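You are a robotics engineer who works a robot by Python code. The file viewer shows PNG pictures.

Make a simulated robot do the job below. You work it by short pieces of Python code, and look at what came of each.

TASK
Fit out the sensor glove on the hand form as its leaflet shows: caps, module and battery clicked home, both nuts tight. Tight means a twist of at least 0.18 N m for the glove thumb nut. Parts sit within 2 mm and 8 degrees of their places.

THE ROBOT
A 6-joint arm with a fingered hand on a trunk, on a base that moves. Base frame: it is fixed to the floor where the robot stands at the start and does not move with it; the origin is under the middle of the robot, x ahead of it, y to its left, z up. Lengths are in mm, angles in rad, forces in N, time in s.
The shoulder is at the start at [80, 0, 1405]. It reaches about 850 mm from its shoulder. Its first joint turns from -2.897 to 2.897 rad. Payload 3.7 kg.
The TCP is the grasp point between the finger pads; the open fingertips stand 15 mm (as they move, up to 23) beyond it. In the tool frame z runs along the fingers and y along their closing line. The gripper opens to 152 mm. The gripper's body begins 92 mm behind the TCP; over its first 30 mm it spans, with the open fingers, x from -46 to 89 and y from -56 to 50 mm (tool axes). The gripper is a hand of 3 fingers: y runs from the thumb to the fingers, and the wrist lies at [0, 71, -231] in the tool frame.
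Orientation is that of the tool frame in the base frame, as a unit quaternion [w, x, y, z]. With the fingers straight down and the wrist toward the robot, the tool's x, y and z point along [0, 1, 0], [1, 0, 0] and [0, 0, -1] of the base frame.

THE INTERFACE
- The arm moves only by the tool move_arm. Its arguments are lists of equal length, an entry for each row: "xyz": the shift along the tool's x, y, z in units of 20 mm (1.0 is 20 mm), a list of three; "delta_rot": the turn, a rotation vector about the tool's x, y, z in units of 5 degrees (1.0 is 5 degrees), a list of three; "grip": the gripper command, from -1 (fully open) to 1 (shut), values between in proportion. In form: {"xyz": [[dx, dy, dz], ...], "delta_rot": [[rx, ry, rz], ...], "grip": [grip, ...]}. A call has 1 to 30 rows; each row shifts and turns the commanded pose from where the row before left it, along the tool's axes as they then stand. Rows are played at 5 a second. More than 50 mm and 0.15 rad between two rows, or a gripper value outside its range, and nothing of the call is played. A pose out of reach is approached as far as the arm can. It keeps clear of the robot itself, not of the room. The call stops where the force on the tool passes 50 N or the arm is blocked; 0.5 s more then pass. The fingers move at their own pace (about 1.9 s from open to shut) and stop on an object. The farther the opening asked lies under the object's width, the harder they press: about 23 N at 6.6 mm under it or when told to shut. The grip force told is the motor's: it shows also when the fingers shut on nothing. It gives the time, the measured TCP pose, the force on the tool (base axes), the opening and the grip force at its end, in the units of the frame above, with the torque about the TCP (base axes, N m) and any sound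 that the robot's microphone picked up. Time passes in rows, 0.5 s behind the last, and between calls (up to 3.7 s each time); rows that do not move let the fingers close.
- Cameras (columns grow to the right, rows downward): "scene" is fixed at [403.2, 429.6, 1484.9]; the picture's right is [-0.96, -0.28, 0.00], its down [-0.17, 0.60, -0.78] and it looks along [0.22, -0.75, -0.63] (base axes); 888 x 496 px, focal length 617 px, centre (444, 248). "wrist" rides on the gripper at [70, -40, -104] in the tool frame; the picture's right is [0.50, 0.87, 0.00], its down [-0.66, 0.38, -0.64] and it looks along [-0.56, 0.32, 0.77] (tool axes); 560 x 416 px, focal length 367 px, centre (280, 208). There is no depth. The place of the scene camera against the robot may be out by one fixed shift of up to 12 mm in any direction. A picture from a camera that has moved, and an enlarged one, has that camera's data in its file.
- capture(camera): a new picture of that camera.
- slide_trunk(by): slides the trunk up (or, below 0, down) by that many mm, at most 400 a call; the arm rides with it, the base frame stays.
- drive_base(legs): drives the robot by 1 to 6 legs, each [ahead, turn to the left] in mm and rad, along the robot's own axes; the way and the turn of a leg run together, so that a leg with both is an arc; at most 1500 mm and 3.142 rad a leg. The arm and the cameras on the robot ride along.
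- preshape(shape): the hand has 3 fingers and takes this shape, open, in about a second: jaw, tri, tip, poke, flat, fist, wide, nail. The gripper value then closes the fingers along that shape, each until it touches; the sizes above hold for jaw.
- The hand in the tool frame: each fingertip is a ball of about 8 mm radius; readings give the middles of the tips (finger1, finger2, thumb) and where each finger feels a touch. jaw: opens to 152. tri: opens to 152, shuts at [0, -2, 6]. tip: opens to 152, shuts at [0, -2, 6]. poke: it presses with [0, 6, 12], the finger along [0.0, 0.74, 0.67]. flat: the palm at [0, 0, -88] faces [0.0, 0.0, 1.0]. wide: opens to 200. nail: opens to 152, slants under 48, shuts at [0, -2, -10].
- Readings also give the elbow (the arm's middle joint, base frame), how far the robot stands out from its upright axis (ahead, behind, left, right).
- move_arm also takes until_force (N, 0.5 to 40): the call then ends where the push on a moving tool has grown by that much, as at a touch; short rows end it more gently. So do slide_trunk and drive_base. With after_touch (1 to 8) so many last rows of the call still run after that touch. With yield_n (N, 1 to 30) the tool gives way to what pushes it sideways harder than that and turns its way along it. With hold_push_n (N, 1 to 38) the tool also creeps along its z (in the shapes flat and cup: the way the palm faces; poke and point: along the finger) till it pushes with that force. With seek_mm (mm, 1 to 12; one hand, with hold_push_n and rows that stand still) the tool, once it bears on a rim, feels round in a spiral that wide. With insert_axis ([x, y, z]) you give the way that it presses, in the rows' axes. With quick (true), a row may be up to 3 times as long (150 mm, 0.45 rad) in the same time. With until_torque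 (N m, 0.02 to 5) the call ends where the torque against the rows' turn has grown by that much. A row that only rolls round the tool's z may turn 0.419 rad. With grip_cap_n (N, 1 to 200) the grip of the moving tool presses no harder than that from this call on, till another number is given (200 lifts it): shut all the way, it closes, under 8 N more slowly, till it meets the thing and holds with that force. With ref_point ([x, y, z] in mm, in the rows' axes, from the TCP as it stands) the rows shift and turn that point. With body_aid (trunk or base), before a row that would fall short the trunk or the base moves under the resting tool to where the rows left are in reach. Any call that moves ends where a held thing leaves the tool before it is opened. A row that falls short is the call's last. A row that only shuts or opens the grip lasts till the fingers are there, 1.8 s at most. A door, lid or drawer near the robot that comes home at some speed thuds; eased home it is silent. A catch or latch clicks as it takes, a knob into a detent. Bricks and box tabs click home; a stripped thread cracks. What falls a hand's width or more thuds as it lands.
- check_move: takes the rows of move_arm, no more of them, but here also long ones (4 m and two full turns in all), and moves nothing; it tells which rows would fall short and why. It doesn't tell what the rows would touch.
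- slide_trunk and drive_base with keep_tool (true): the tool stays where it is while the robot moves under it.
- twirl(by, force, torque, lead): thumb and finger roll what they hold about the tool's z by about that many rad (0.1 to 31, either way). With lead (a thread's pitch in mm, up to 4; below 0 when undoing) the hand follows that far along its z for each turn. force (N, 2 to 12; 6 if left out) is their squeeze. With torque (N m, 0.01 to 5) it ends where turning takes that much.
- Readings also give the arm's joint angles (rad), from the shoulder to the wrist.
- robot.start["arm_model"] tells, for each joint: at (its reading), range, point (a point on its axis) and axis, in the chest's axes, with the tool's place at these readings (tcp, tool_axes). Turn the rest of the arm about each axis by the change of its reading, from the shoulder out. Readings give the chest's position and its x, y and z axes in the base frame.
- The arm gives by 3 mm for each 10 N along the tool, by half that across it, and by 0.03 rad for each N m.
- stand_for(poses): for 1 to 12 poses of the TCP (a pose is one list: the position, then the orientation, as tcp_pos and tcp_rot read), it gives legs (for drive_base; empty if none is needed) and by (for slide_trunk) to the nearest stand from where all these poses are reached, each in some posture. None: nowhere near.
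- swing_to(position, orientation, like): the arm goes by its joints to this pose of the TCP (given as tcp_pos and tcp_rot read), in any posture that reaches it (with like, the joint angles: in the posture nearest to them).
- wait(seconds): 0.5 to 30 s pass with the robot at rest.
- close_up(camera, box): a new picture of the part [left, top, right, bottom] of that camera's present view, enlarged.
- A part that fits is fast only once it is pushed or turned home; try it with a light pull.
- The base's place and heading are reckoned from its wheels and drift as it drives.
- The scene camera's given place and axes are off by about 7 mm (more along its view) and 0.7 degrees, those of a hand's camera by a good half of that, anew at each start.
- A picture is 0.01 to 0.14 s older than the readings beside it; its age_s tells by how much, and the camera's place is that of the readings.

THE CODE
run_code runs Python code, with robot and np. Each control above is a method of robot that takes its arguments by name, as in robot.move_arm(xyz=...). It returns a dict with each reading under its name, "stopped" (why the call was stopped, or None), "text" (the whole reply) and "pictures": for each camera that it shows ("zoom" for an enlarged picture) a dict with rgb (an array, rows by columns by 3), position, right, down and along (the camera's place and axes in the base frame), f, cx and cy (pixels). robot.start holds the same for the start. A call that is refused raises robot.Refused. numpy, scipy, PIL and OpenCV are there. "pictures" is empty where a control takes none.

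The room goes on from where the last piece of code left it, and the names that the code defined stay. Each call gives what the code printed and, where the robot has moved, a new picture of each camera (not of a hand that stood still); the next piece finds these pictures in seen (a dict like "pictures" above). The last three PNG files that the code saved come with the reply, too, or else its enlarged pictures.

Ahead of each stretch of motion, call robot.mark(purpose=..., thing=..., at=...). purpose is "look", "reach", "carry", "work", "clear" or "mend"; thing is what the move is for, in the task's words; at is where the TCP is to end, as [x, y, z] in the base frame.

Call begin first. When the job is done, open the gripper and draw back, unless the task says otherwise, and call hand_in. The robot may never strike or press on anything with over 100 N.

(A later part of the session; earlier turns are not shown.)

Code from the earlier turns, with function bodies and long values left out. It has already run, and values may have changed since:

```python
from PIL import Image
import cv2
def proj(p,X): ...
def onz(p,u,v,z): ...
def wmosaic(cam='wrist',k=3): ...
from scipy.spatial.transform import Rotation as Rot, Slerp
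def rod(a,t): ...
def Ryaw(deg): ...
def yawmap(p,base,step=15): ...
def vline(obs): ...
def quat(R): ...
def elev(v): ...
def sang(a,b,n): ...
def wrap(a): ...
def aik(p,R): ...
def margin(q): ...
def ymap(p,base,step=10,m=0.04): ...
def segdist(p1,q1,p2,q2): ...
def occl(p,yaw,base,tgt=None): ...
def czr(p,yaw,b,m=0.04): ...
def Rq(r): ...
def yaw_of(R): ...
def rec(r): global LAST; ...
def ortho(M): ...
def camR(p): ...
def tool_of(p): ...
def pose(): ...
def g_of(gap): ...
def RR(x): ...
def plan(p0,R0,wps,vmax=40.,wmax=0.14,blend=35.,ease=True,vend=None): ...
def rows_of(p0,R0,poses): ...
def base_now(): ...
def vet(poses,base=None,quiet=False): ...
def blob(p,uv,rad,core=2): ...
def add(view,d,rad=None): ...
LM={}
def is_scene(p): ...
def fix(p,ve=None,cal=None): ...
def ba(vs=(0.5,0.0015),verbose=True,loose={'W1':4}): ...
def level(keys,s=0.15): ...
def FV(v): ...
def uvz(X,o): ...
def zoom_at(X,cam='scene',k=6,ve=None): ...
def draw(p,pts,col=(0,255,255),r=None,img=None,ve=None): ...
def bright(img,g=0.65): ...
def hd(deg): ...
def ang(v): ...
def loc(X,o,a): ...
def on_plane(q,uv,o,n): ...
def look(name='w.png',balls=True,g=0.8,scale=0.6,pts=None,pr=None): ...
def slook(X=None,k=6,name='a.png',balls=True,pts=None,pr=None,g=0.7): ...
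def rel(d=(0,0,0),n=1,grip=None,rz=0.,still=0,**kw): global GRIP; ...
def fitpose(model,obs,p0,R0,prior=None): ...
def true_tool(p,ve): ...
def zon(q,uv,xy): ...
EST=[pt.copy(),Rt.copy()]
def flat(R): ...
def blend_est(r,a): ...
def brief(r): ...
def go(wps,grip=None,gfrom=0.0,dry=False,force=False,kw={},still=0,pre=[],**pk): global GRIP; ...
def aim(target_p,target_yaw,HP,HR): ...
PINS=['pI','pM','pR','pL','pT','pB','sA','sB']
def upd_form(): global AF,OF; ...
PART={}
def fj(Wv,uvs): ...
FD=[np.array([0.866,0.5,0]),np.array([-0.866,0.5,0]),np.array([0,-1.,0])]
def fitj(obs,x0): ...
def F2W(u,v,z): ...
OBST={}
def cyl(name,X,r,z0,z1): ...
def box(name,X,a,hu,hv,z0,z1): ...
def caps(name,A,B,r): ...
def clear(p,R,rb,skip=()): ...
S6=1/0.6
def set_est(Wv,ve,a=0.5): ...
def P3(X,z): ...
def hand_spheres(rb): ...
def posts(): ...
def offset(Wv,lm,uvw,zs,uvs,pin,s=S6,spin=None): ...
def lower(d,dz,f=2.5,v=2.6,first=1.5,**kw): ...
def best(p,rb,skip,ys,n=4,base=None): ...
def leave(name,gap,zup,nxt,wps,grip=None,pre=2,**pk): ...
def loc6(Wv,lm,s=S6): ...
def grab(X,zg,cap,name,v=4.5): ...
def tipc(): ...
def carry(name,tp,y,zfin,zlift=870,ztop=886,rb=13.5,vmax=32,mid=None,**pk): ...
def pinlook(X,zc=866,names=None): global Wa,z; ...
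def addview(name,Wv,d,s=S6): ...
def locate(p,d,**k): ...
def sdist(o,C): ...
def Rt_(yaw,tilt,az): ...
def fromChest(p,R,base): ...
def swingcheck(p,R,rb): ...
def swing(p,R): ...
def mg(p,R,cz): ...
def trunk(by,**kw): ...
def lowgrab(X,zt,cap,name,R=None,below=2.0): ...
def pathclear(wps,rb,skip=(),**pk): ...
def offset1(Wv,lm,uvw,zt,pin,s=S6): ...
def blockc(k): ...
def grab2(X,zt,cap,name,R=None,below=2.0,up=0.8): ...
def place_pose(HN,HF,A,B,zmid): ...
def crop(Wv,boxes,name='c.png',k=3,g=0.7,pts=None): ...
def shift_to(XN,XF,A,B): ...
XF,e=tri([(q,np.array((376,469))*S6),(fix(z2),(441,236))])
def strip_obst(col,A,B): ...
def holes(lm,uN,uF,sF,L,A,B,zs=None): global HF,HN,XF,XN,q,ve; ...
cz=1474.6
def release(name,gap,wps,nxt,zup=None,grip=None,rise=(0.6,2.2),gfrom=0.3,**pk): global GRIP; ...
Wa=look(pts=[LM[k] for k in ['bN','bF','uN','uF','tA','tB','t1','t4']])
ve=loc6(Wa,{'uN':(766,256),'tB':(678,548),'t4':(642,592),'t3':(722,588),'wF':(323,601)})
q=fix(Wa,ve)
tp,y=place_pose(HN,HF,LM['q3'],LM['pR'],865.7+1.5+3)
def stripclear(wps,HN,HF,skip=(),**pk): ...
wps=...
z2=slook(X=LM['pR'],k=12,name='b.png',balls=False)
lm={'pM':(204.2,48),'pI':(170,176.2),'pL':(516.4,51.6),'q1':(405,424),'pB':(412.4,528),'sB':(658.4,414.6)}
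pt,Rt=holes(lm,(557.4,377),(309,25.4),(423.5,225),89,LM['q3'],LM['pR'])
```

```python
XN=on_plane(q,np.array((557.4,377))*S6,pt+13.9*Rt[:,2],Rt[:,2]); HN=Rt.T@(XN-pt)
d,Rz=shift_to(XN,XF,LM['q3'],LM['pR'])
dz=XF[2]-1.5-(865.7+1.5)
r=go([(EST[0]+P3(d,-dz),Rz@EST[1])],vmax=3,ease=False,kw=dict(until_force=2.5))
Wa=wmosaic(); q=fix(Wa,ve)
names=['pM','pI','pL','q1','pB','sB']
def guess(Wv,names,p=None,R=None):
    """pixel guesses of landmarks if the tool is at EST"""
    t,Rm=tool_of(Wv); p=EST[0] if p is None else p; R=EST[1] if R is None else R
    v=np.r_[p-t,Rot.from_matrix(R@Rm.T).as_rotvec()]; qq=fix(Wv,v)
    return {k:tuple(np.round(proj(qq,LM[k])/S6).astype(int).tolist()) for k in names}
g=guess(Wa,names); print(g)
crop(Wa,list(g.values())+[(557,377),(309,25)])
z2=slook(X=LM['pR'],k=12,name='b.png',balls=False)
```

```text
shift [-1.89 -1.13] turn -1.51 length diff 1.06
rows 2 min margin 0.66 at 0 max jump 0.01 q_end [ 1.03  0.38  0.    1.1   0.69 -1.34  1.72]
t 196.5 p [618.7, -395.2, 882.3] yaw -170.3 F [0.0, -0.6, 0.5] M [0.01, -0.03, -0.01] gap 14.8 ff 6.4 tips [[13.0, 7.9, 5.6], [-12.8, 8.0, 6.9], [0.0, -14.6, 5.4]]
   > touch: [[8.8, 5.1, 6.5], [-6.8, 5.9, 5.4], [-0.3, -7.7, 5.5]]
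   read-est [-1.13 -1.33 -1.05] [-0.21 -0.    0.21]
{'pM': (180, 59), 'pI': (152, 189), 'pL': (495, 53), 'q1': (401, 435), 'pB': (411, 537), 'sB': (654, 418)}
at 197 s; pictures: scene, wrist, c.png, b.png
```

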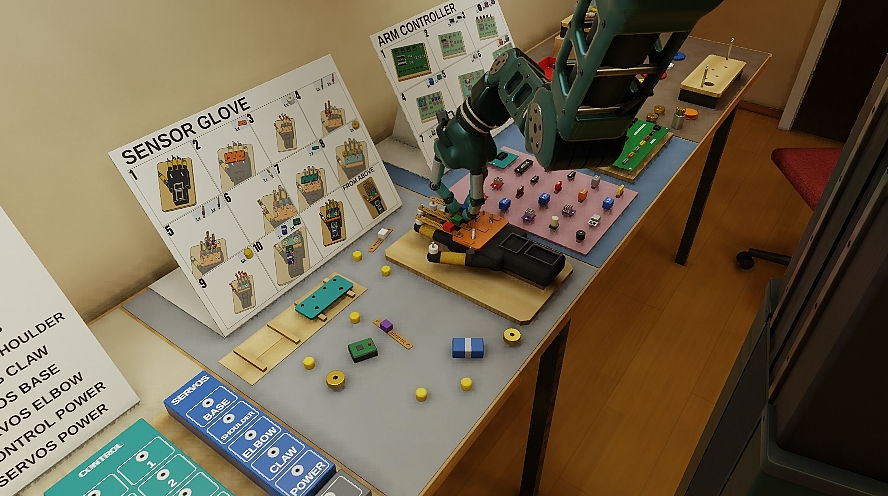

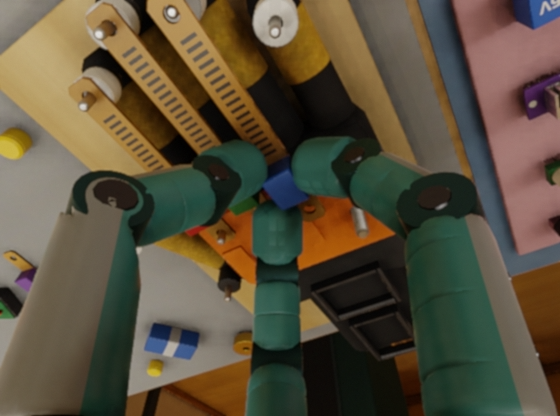

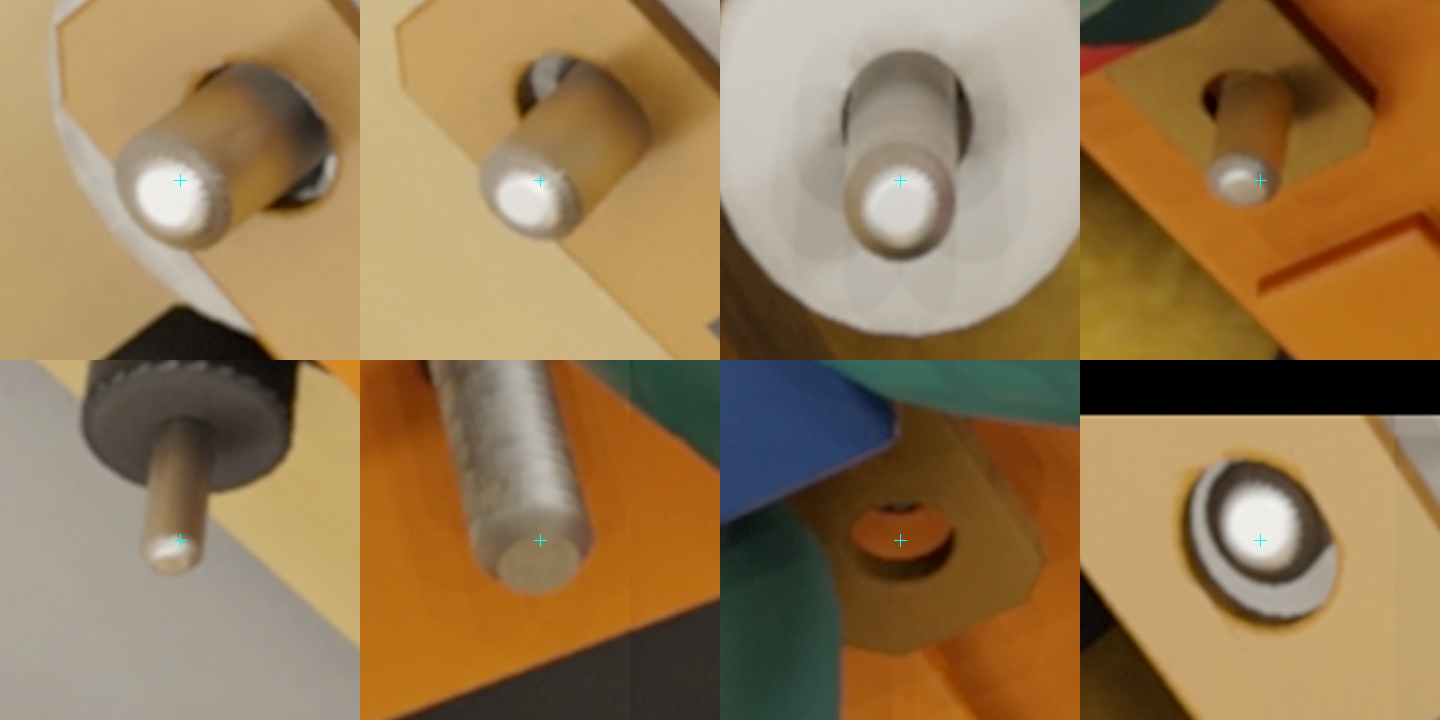

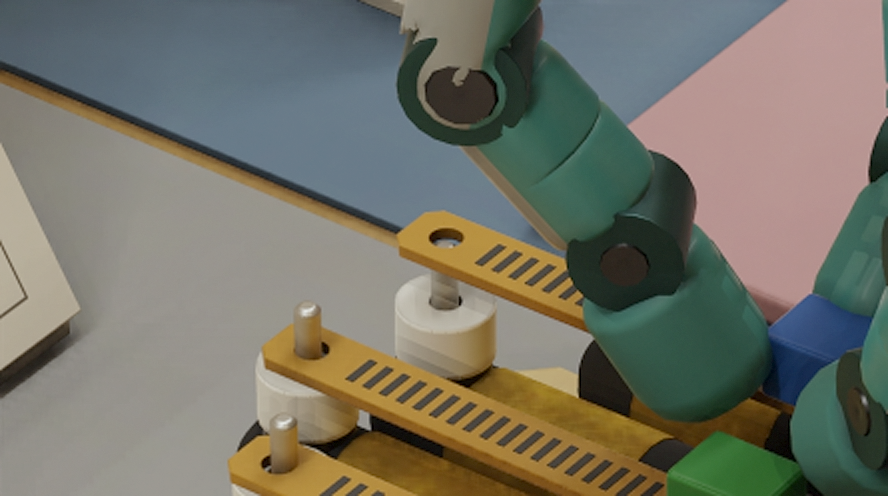

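```python
lm={'pM':(177.6,61.6),'pI':(149.6,192),'pL':(494.2,58),'q1':(397,435.8),'pB':(409.2,539.8),'sB':(653.4,422.6)}
pt,Rt=holes(lm,(557.4,377.2),(309,25.4),(446,237.5),89,LM['q3'],LM['pR'])
XN=on_plane(q,np.array((557.4,377.2))*S6,pt+13.9*Rt[:,2],Rt[:,2]); d,Rz=shift_to(XN,XF,LM['q3'],LM['pR']); print(XN, proj(q,LM['q3'])/S6, proj(q,LM['pR'])/S6)
```

```text
locate worst px 2.8
tool [ 621.15 -394.39  882.22] yaw -170.37 [-0.35  0.46] | est was [-0.04  0.57  0.92] -170.60 [-0.3   0.33]
  zn 12.5 L 88.14 near->pin [-1.28  1.77 -5.88]
  zn 13.5 L 88.90 near->pin [-0.65  1.18 -4.89]
  zn 14.5 L 89.67 near->pin [-0.02  0.6  -3.9 ]
  zn 15.5 L 90.46 near->pin [ 0.6   0.01 -2.91]
far [ 682.66 -419.38  867.46] [ 35.05 -56.54  14.18] miss 0.13 far->pin [ 0.42  0.21 -1.8 ]
shift [0.06 0.67] turn -0.27 length diff 1.01
[ 598.49 -389.84  868.5 ] [554.86 368.38] [307.87  21.74]
at 197 s; pictures: none, as the robot has not moved
```

```python
R1=Rot.from_euler('z',-0.2,degrees=True).as_matrix()@EST[1]; p=EST[0]+[0.1,0.6,0]
r=go([(p-[0,0,0.6],R1),(p-[0,0,6.4],R1)],vmax=2.2,ease=False,blend=0.2,kw=dict(until_force=2.0))
Wa=look(balls=False); z2=slook(X=0.5*(LM['q3']+LM['pR']),k=7,name='b.png',balls=False)
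```

```text
rows 4 min margin 0.68 at 0 max jump 0.01 q_end [ 1.03  0.39  0.    1.06  0.69 -1.31  1.7 ]
t 197.8 p [621.8, -395.9, 878.0] yaw -170.9 F [0.4, -1.0, 0.4] M [0.0, 0.0, 0.01] gap 14.8 ff 6.1 tips [[13.0, 7.9, 5.6], [-12.8, 8.0, 6.9], [0.0, -14.6, 5.4]]
   > touch: [[7.7, 5.2, 6.2], [-7.5, 6.0, 6.6], [0.6, -7.3, 5.5]]
   read-est [ 0.77 -1.35  1.65] [-0.16  0.09 -0.25]
at 198 s; pictures: scene, wrist, w.png, b.png
```

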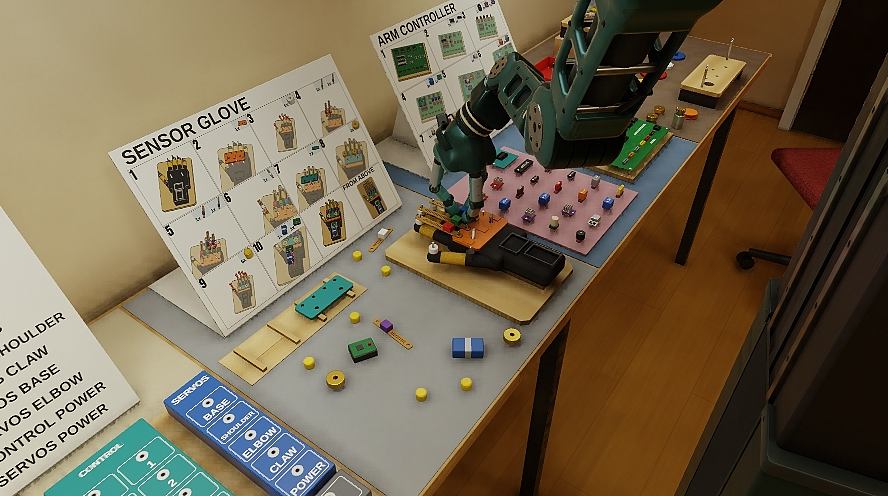

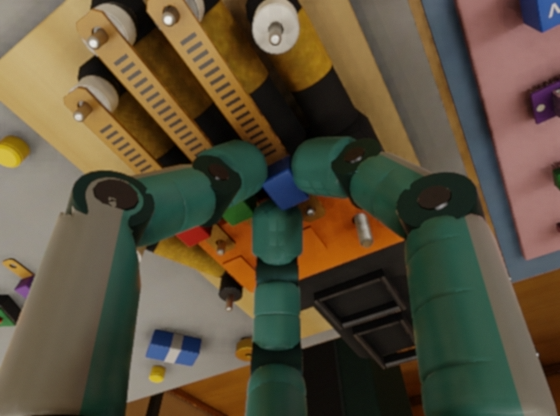

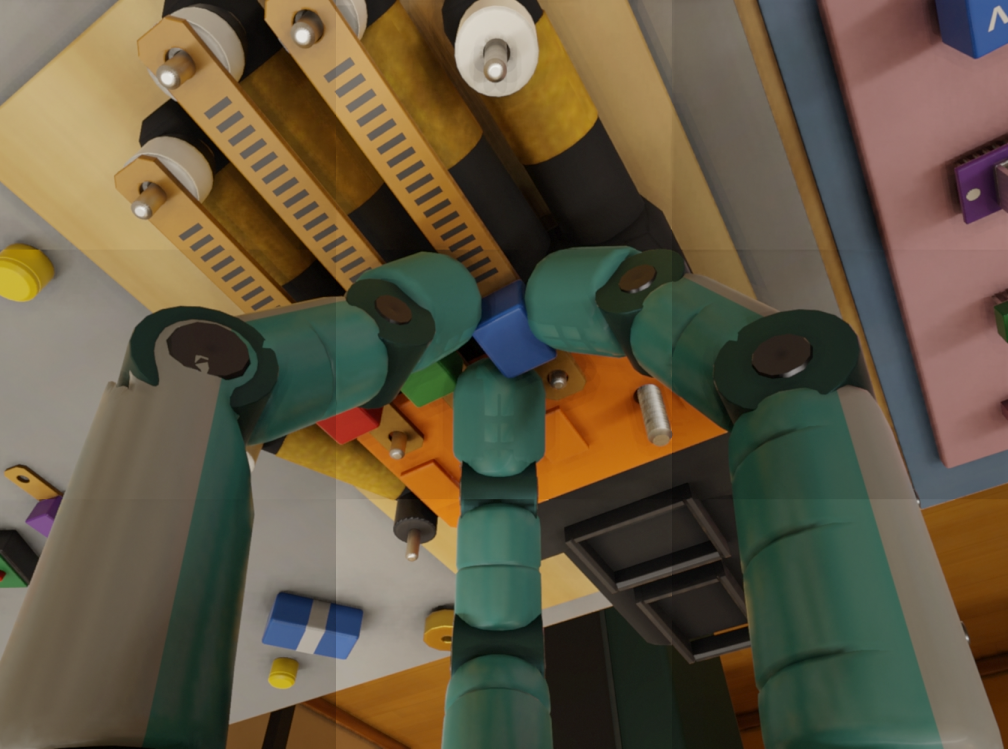

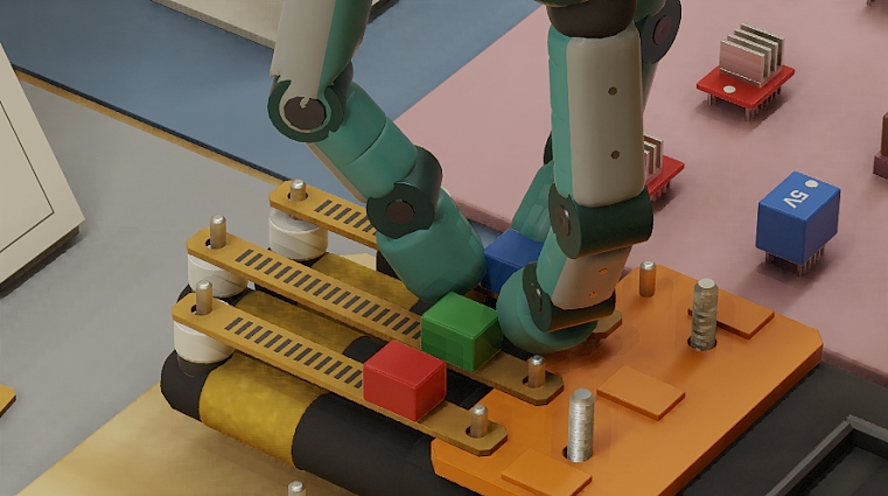

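```python
r=lower(np.zeros(2),3.0,f=2.0,v=2.2,first=1.0)
robot.mark(purpose='clear',thing='blue sensor strip',at=[float(EST[0][0]),float(EST[0][1]),894.])
r=go([(EST[0]+[0,0,2.4],EST[1])],grip=g_of(21),vmax=1.3,ease=False)
z2=slook(X=0.5*(LM['q3']+LM['pR']),k=7,name='b.png',balls=False)
c,an=blockc('purple'); yaw=an+90-360; PG=c+2.4*hd(yaw); print(c,yaw)
print(clear(P3(PG,815),Ryaw(yaw),22,skip=('strip_purple','block_purple')), mg(P3(PG,829),yaw,cz),mg(P3(PG,850),yaw,cz))
wps=[((645,-310,903),-156),((672,-195,876),-126),(P3(PG,850),yaw),(P3(PG,829),yaw)]
print(pathclear([(P3(EST[0],896),EST[1])]+wps,21,blend=20,skip=('block_green','strip_green','op1')))
```

```text
rows 2 min margin 0.70 at 0 max jump 0.01 q_end [ 1.03  0.39  0.    1.04  0.7  -1.3   1.7 ]
t 198.7 p [619.6, -394.6, 874.7] yaw -170.9 F [-0.3, 0.6, -0.4] M [-0.02, -0.01, 0.03] gap 14.7 ff 5.7 tips [[13.0, 7.9, 5.6], [-12.8, 8.0, 6.9], [0.0, -14.6, 5.4]]
   > touch: [[7.6, 5.1, 5.6], [-6.8, 5.4, 5.9], [0.0, -8.3, 7.1]]
   read-est [-0.54 -0.47  1.19] [-0.19  0.08 -0.2 ]
rows 2 min margin 0.70 at 1 max jump 0.01 q_end [ 1.03  0.39  0.    1.06  0.69 -1.31  1.7 ]
t 199.6 p [620.6, -392.8, 875.5] yaw -170.9 F [-0.2, -0.1, -0.4] M [0.01, 0.04, 0.03] gap 18.6 ff 0.0 tips [[17.1, 8.4, 5.9], [-15.7, 8.5, 6.1], [-0.1, -17.1, 5.8]]
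   read-est [-0.4   0.4  -0.39] [-0.16  0.05 -0.12]
[ 677.27 -160.82  801.04] -117.9718244948555
(-3.6, 'module') 0.48 0.41
(3.8, 'module', 80)
at 200 s; pictures: scene, wrist, b.png
```

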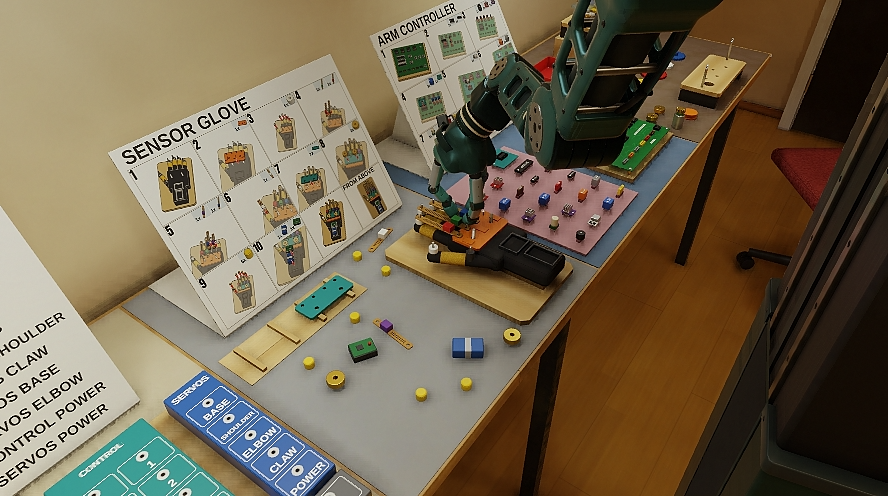

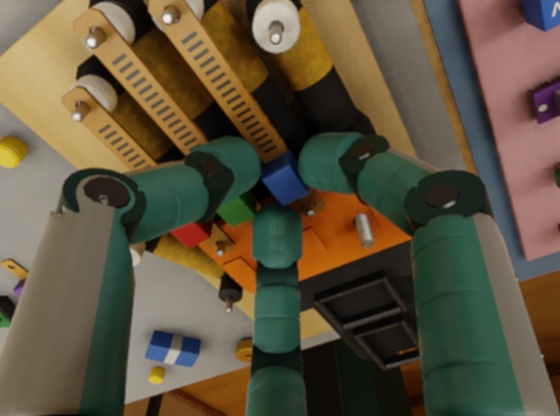

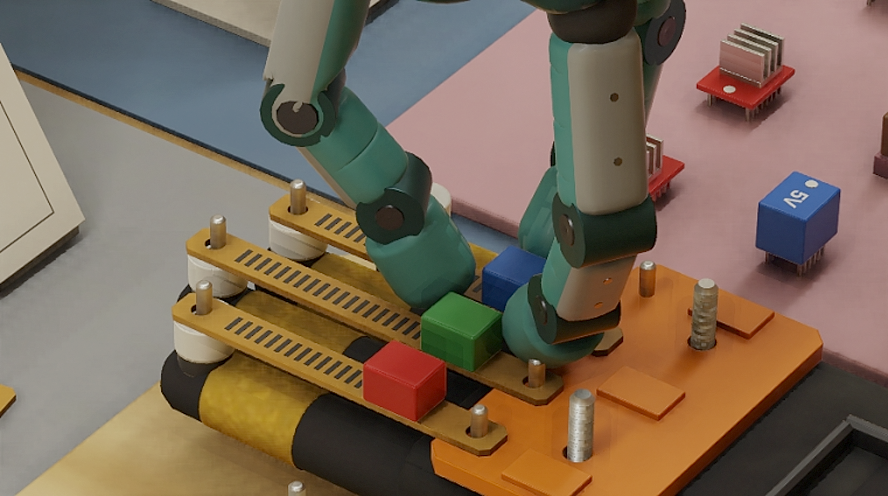

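```python
print(OBST['module'],OBST['batt'])
zm=slook(X=P3(PART['module'],806),k=10,name='a.png',balls=False); zb=slook(X=P3(PART['batt'],806),k=10,name='b.png',balls=False)
```

```text
('box', array([ 693.3 , -106.67]), np.float64(40.41289424553184), 18, 13, 800, 815) ('box', array([ 548.94, -152.19]), np.float64(15.381474353158158), 22.5, 13, 800, 815)
at 200 s; pictures: a.png, b.png
```

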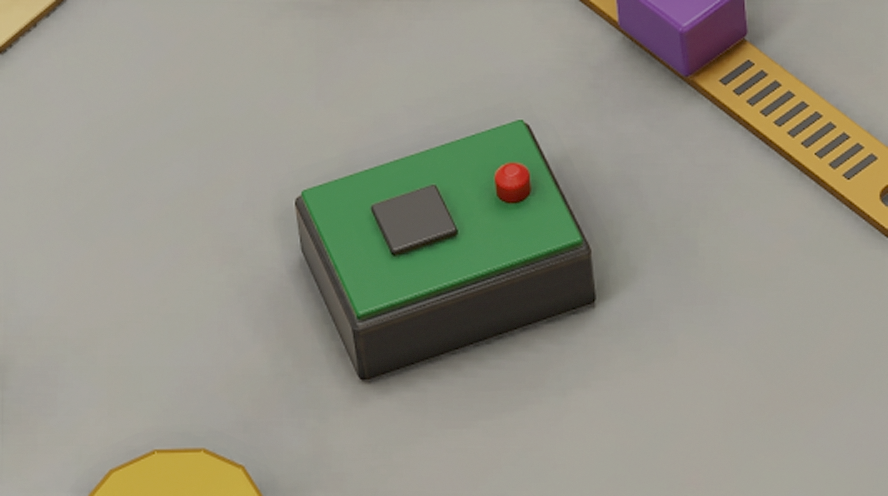

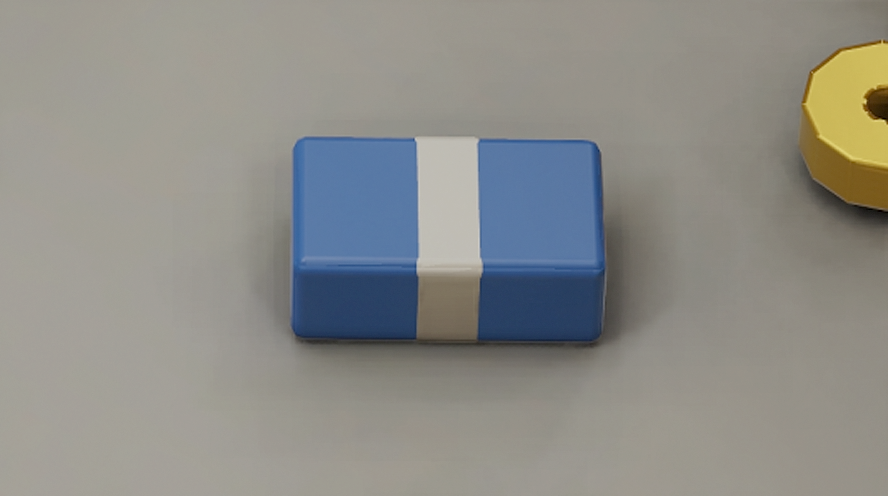

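```python
qm=fix(zm); B1,B2=onz(qm,362,379,799.8),onz(qm,595,303,799.8); print(B1,B2,np.linalg.norm(B1-B2),ang(B2-B1))
for h in (810,811,812,813): print(h,onz(qm,355,327,h),onz(qm,591,251,h))
qb=fix(zb); C1,C2=onz(qb,293,340,799.8),onz(qb,602,344,799.8); print(C1,C2,np.linalg.norm(C1-C2),ang(C2-C1))
for h in (813,814,815,816): print(h,onz(qb,294,262,h),onz(qb,605,265,h),onz(qb,294,137,h),onz(qb,601,141,h))
zf=zoom_at(EST[0]+[12,0,5],k=12); img=bright(np.asarray(zf['rgb']),0.7)
S=hand_spheres(17.1)[2*28:2*28+21]; C=S[:,:3]@EST[1].T+EST[0]; qf=fix(zf)
for cc,s in zip(C[::3],S[::3]):
    u,v=proj(qf,cc); cv2.circle(img,(int(u),int(v)),int(s[3]*qf['f']/((cc-qf['position'])@qf['along'])),(255,0,255),1)
Image.fromarray(img).save('a.png'); print(FD)
```

```text
[697.62 -85.34 799.8 ] [ 670.97 -108.04  799.8 ] 35.01515411968181 -139.57133736315348
810 [698.03 -86.05 810.  ] [ 671.2  -108.84  810.  ]
811 [697.61 -85.27 811.  ] [ 670.81 -108.03  811.  ]
812 [697.18 -84.49 812.  ] [ 670.43 -107.22  812.  ]
813 [696.76 -83.72 813.  ] [ 670.04 -106.41  813.  ]
[ 566.49 -134.44  799.8 ] [ 523.74 -146.38  799.8 ] 44.38771623386007 -164.3897712849205
813 [ 567.34 -137.38  813.  ] [ 524.65 -149.5   813.  ] [ 573.89 -160.53  813.  ] [ 530.8  -172.55  813.  ]
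814 [ 567.11 -136.52  814.  ] [ 524.48 -148.62  814.  ] [ 573.65 -159.64  814.  ] [ 530.62 -171.63  814.  ]
815 [ 566.88 -135.66  815.  ] [ 524.32 -147.75  815.  ] [ 573.41 -158.74  815.  ] [ 530.45 -170.72  815.  ]
816 [ 566.65 -134.8   816.  ] [ 524.15 -146.87  816.  ] [ 573.17 -157.85  816.  ] [ 530.27 -169.81  816.  ]
[array([0.87, 0.5 , 0.  ]), array([-0.87,  0.5 ,  0.  ]), array([ 0., -1.,  0.])]
at 200 s; pictures: a.png
```

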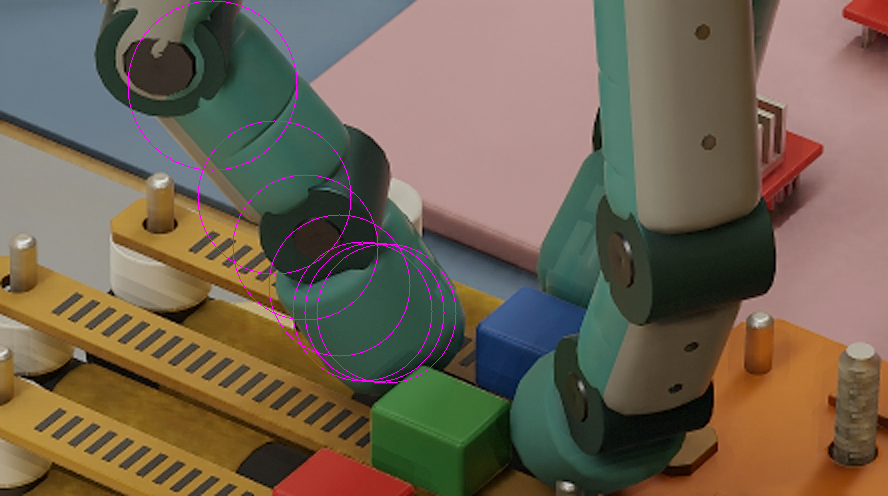

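```python
MODC=0.5*(B1+B2)+12.7*hd(40.4-90); PART['module']=MODC; print(MODC); box('module',MODC,40.4,17.5,12.7,800,811.5)
BATC=0.5*(C1+C2)+12*hd(15.6-90); PART['batt']=BATC; print(BATC); box('batt',BATC,15.6,22.2,12,800,816)
print(clear(P3(PG,815),Ryaw(yaw),19,skip=('strip_purple','block_purple')))
robot.mark(purpose='reach',thing='purple sensor strip',at=[float(PG[0]),float(PG[1]),829.])
r=go([(P3(EST[0],896),EST[1])]+wps,grip=g_of(24),gfrom=0.35,vmax=34,blend=20)
strip_obst('blue',LM['q3'],LM['pR'])
Wa=look(pts=[LM[k] for k in ['uN','uF','tA','tB','t1','t4','n2','pB','pT']]); z=slook(X=P3(c,810),pts=[LM['uN'],LM['uF']])
```

```text
[ 692.53 -106.36  799.8 ]
[ 548.35 -151.97  799.8 ]
(0.3, 'module')
rows 11 min margin 0.38 at 7 max jump 0.11 q_end [ 0.53  0.13  0.    1.25  0.69 -1.53  1.33]
t 202.3 p [676.4, -163.5, 826.7] yaw -118.1 F [0.3, -0.4, -0.5] M [0.01, 0.03, 0.03] gap 23.7 ff 0.1 tips [[17.4, 10.3, 6.1], [-16.5, 10.2, 6.3], [0.2, -20.7, 6.0]]
   read-est [-0.12 -0.52 -2.28] [-0.17  0.11 -0.16]
at 202 s; pictures: scene, wrist, w.png, a.png
```

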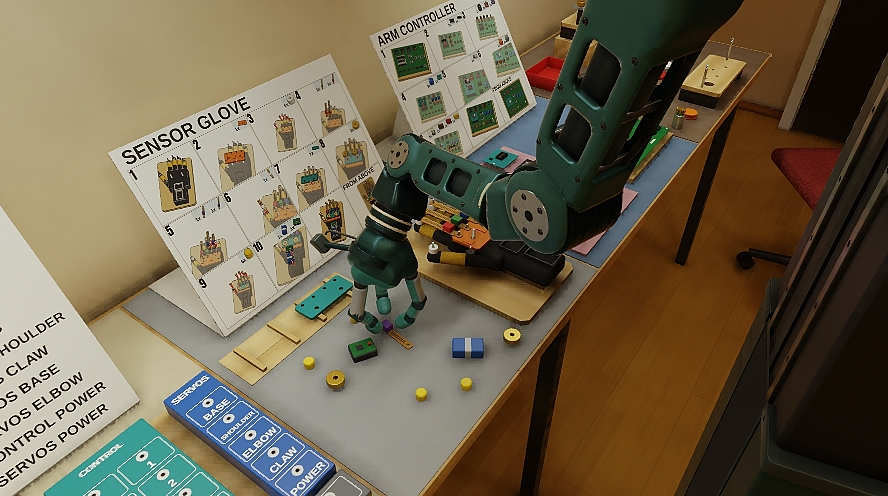

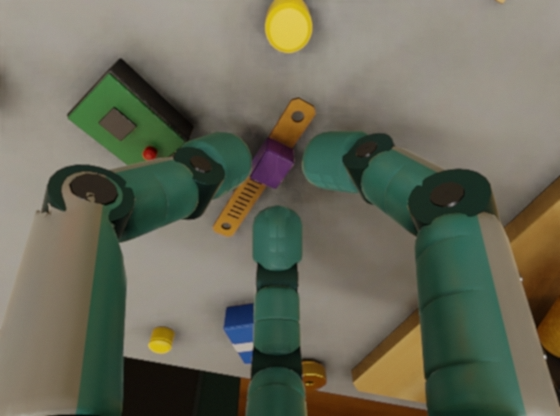

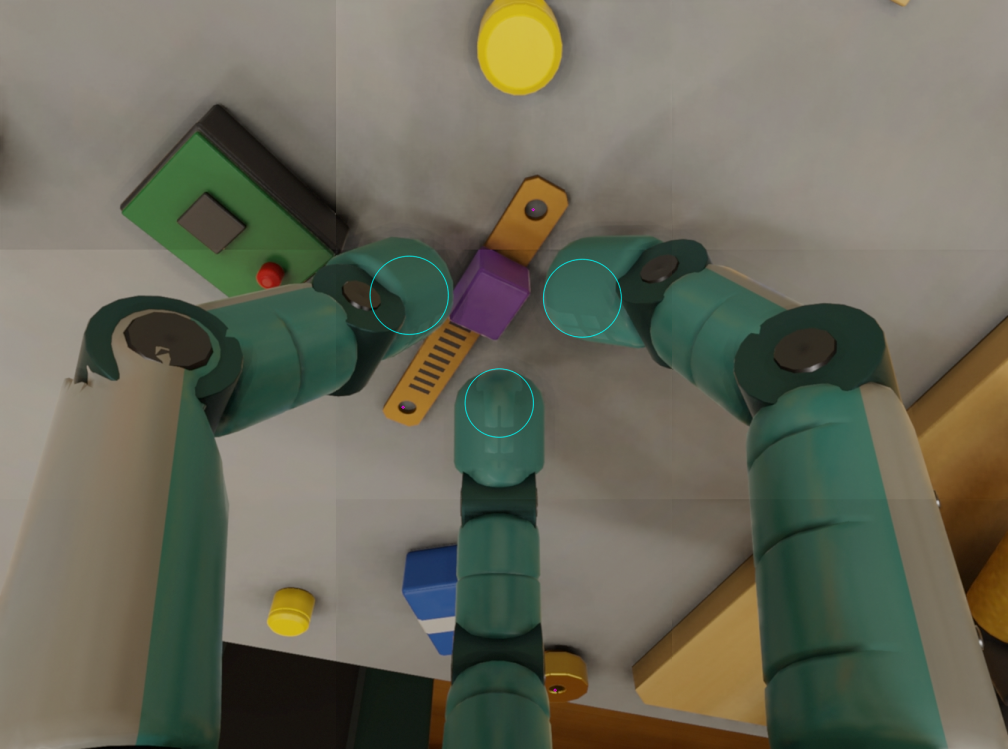

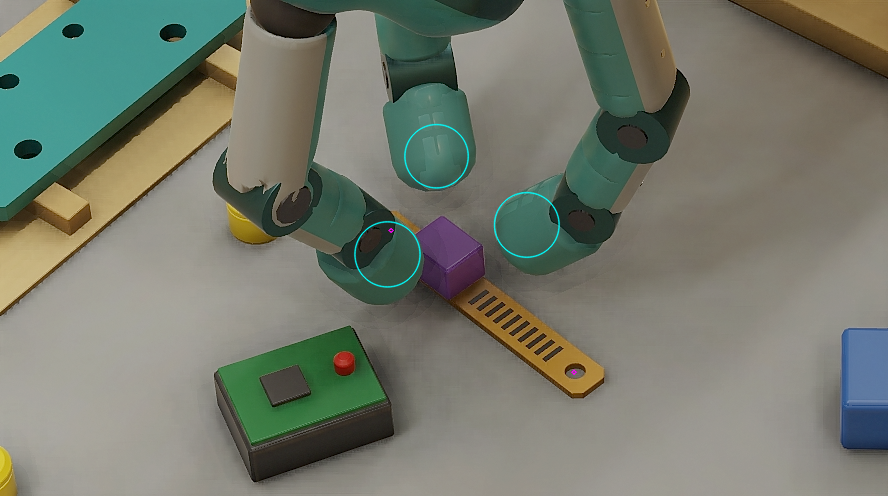

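```python
LM['md3']=B1+25.4*hd(-49.6); LM['md4']=B2+25.4*hd(-49.6)
ve=loc6(Wa,{'uN':(536,209),'uF':(407,407),'n2':(557,689),'md3':(218,104)})
q=fix(Wa,ve); print(np.mean([onz(q,u*S6,v*S6,811.6) for u,v in [(484,270),(530,291),(496,339),(451,319)]],0), c, onz(q,349*S6,226*S6,800))
ok=grab2(PG+0.3*hd(yaw),815.7,6,'purple sensor strip',R=Ryaw(yaw),below=1.4,up=0.6)
print(ok)
Wa=look(pts=[LM[k] for k in ['uN','uF','n2','md3']]); z=slook(X=P3(c,810),pts=[LM['uN'],LM['uF'],B1,B2],balls=False)
```

```text
locate worst px 4.5
tool [ 675.44 -162.6   827.64] yaw -117.93 [0.01 0.37] | est was [ 0.66 -0.55  0.45] -118.04 [-0.04 -0.07]
[ 676.74 -160.88  811.6 ] [ 677.27 -160.82  801.04] [ 688.97 -128.46  800.  ]
t 203.9 p [676.1, -164.1, 816.1] yaw -118.2 F [0.3, 0.3, 0.7] M [0.02, -0.01, -0.01] gap 23.6 ff 0.1 tips [[17.4, 10.3, 6.1], [-16.5, 10.2, 6.3], [0.1, -20.4, 6.4]]
   > touch: [-, -, [-4.1, -21.9, 15.9]]
z 815.9341135066072 None
t 204.8 p [675.5, -163.5, 815.1] yaw -118.4 F [-0.1, -0.3, 1.0] M [-0.03, -0.02, -0.01] gap 15.8 ff 5.9 tips [[13.1, 7.4, 6.4], [-13.4, 7.9, 5.5], [0.4, -16.1, 6.1]]
   > mean force: [0.21, -0.41, 1.33]
   > touch: [[9.7, 4.2, 8.2], [-9.1, 2.8, 6.9], [-0.2, -10.3, 6.4]]
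True
at 205 s; pictures: scene, wrist, w.png, a.png
```

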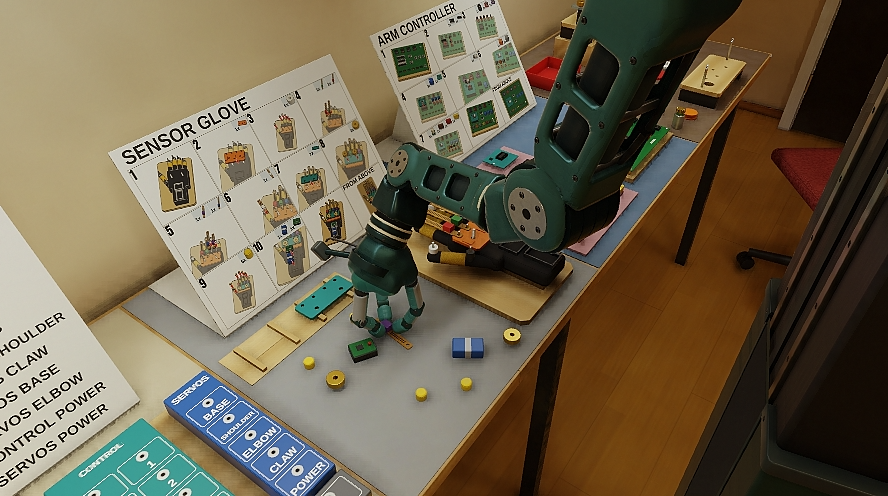

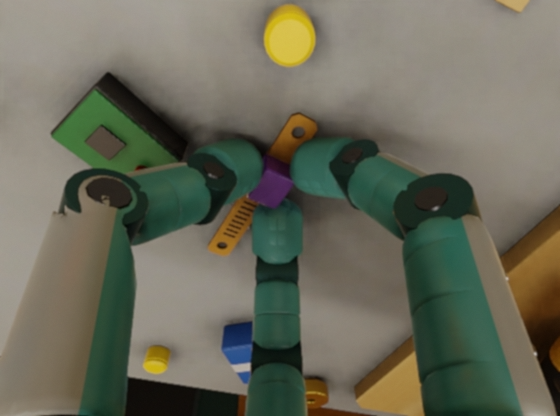

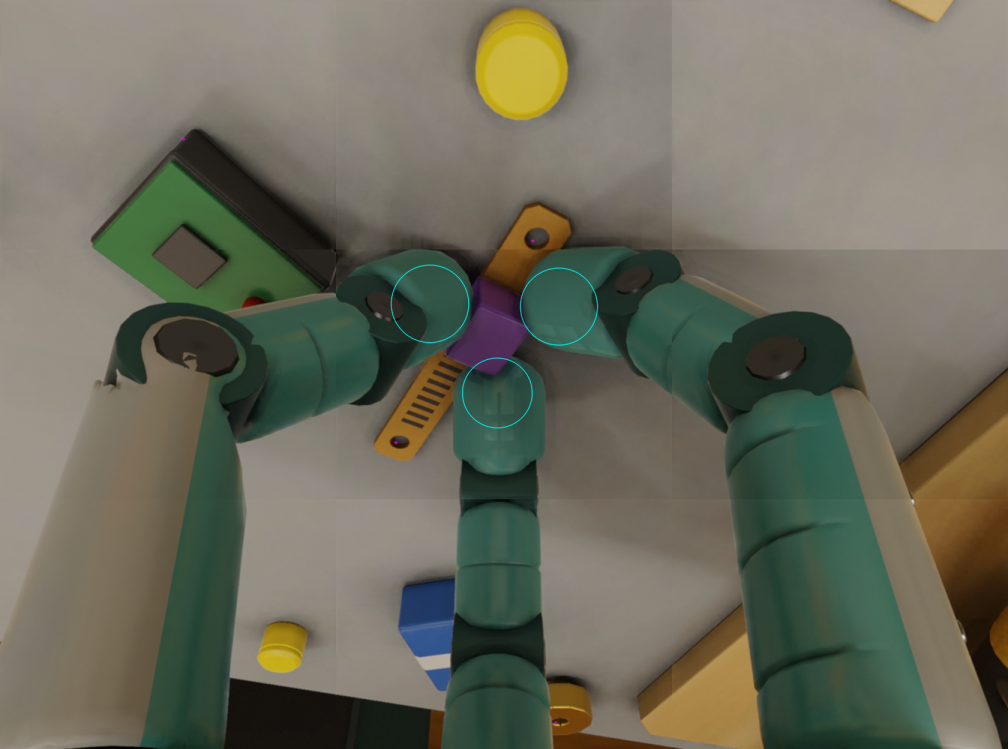

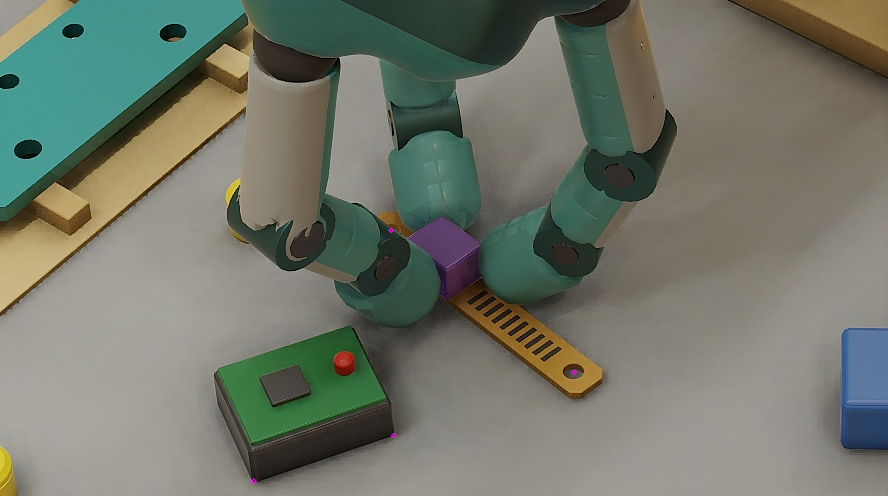

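```python
ve=loc6(Wa,{'uF':(400,441),'n2':(561,721),'uN':(537,238)})
pt,Rt=true_tool(Wa,ve); q=fix(Wa,ve)
HN=Rt.T@(onz(q,537*S6,238*S6,801.2)-pt); HF=Rt.T@(onz(q,400*S6,441*S6,801.2)-pt); print(HN,HF,np.linalg.norm(HF-HN))
tp,y=place_pose(HN,HF,LM['q4'],LM['pL'],865.7+1.5+3); print(tp,y)
for k in ['strip_purple','block_purple']: OBST.pop(k,None)
p0=EST[0].copy()
wps=[(P3(p0,836),yaw_of(EST[1])),((690,-200,843),-75),((695,-220,843),-30),((690,-238,855),10),((668,-285,896),45),((628,-375,904),68),(P3(tp,898),y),(tp+[0,0,0.5],y)]
pc=pathclear(wps,15.5,blend=25); o=stripclear(wps,HN,HF,blend=25); print(pc,min(o[:-6]),o[::20])
robot.mark(purpose='carry',thing='purple sensor strip',at=[float(tp[0]),float(tp[1]),873])
if pc[0]>2 and min(o[:-6])[0]>6:
    r=go(wps,vmax=36,blend=25)
    pinlook(0.5*(LM['q4']+LM['pL']),names=PINS+['q1','q2','q3','q4'])
```

```text
locate worst px 0.5
tool [ 676.   -162.85  814.54] yaw -118.41 [-0.18 -0.66] | est was [ 0.   -0.36  1.57] -117.97 [0. 0.]
[21.19 -2.75 13.37] [-46.59  -2.36  13.19] 67.77528657062756
[ 611.79 -416.69  883.48] 70.02437059060281
(3.7, 'block_blue', 252) (16.4, 'block_blue', 246) [(17.9, 'c1', 0), (18.6, 'c1', 20), (20.3, 'c1', 40), (24.4, 'c1', 60), (27.0, 'c1', 80), (31.6, 'c1', 100), (27.2, 'board', 120), (25.8, 'fT', 140), (29.2, 'board', 160), (33.3, 'spT', 180), (25.6, 'spT', 200), (20.1, 'pT', 220), (19.3, 'block_blue', 240)]
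rows 28 min margin 0.11 at 9 max jump 0.18 q_end [ 0.78  0.37  0.    1.13 -0.64 -1.17 -1.96]
t 210.9 p [611.1, -419.3, 886.4] yaw 70.2 F [-0.7, -0.9, -0.6] M [0.01, 0.02, 0.0] gap 14.8 ff 6.2 tips [[13.1, 7.4, 6.4], [-13.4, 7.9, 5.5], [-0.5, -14.7, 5.8]]
   > touch: [[7.3, 4.0, 6.3], [-7.6, 3.8, 6.3], [0.0, -9.6, 6.5]]
   read-est [-0.82 -2.38  2.7 ] [ 0.03 -0.25  0.13]
at 211 s; pictures: scene, wrist, w.png, a.png
```

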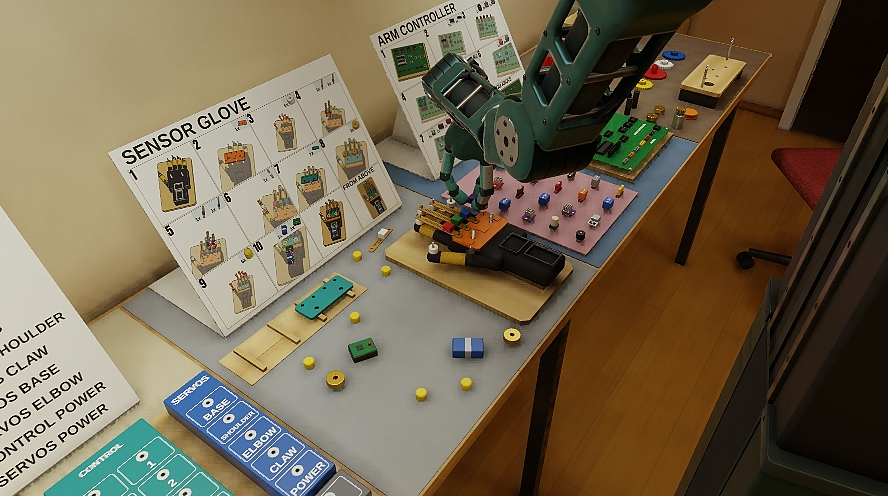

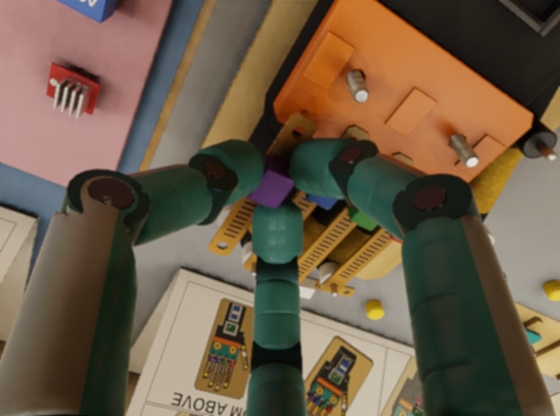

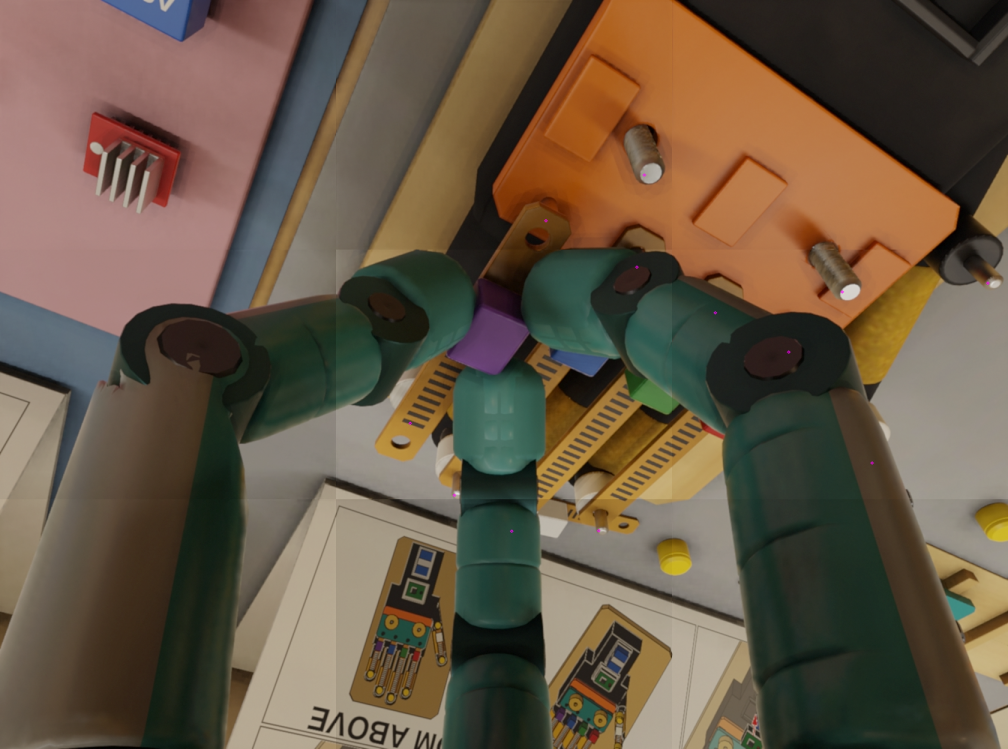

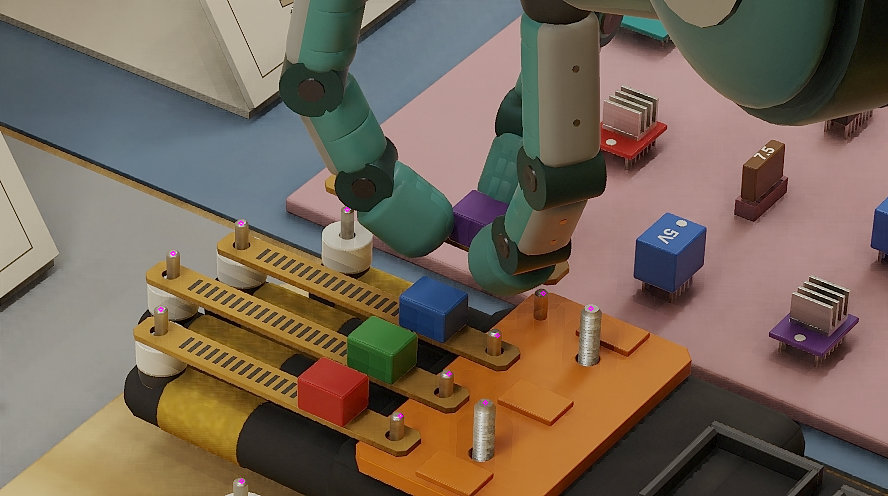

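```python
lm={'sB':(651,173),'sA':(850,292),'pB':(994,283),'pI':(603,529),'pR':(457,492)}
crop(Wa,list(lm.values())+[(537,238),(400,442)])
z2=slook(X=LM['pL'],k=12,name='b.png',balls=False)
```

```text
at 211 s; pictures: c.png, b.png
```

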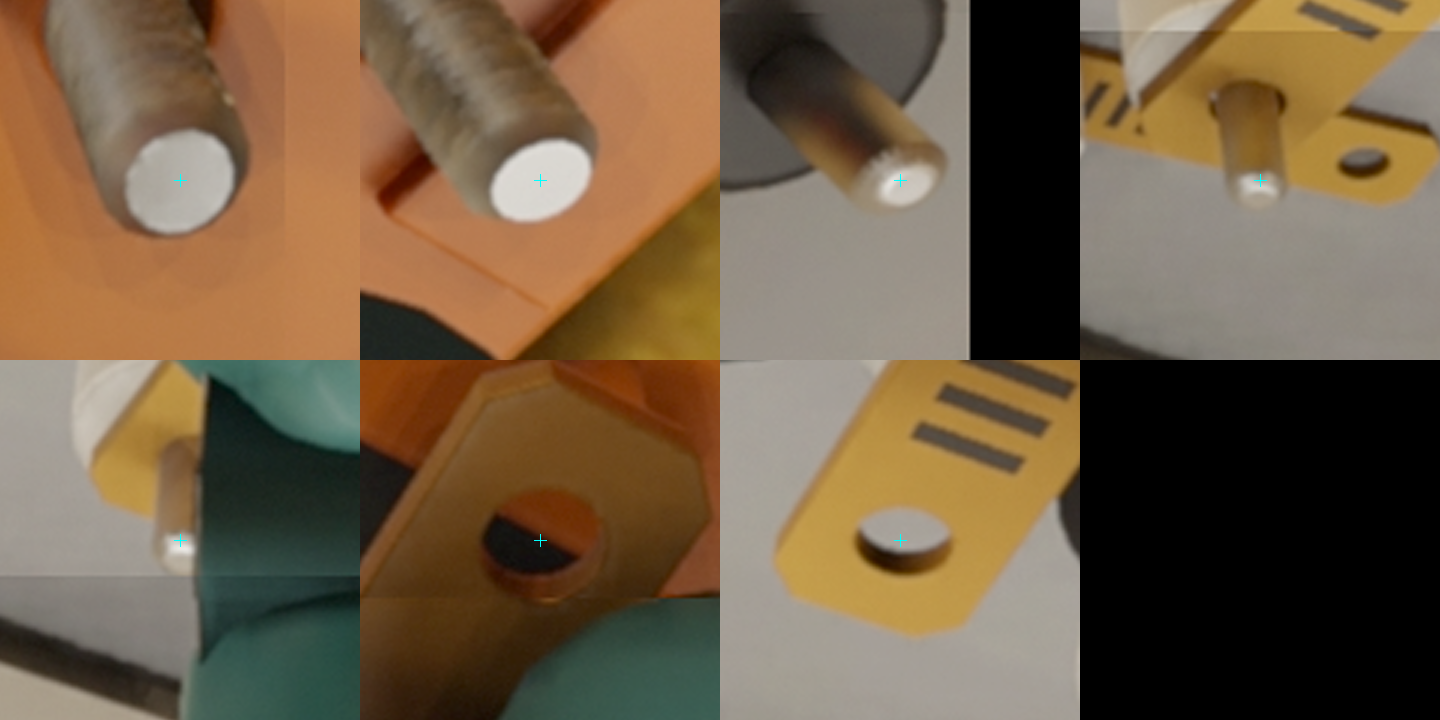

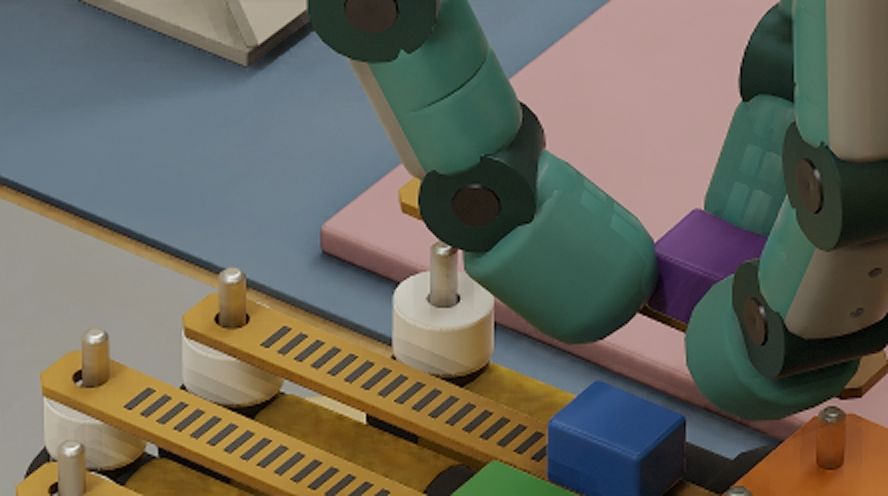

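```python
lm={'sB':(651,173.4),'sA':(850.2,292),'pB':(995,284),'pI':(602.6,531),'pR':(457.4,494)}
pt,Rt=holes(lm,(537.8,239),(400.8,442),(448,196),68,LM['q4'],LM['pL'])
XN=on_plane(q,np.array((537.8,239))*S6,pt+13.6*Rt[:,2],Rt[:,2]); d,Rz=shift_to(XN,XF,LM['q4'],LM['pL'])
```

```text
locate worst px 1.5
tool [ 611.55 -419.82  886.7 ] yaw 70.24 [ 0.33 -0.24] | est was [-0.09  2.18 -1.64] 70.08 [0.1  0.01]
  zn 12.5 L 68.78 near->pin [-0.12  3.39 -9.61]
  zn 13.5 L 68.33 near->pin [-0.65  3.24 -8.61]
  zn 14.5 L 67.90 near->pin [-1.17  3.09 -7.62]
  zn 15.5 L 67.48 near->pin [-1.7   2.94 -6.62]
far [ 655.53 -437.59  873.15] [-47.31  -1.82  13.87] miss 0.14 far->pin [-0.2   2.56 -7.57]
shift [-0.4   2.97] turn -0.38 length diff 0.70
at 211 s; pictures: none, as the robot has not moved
```

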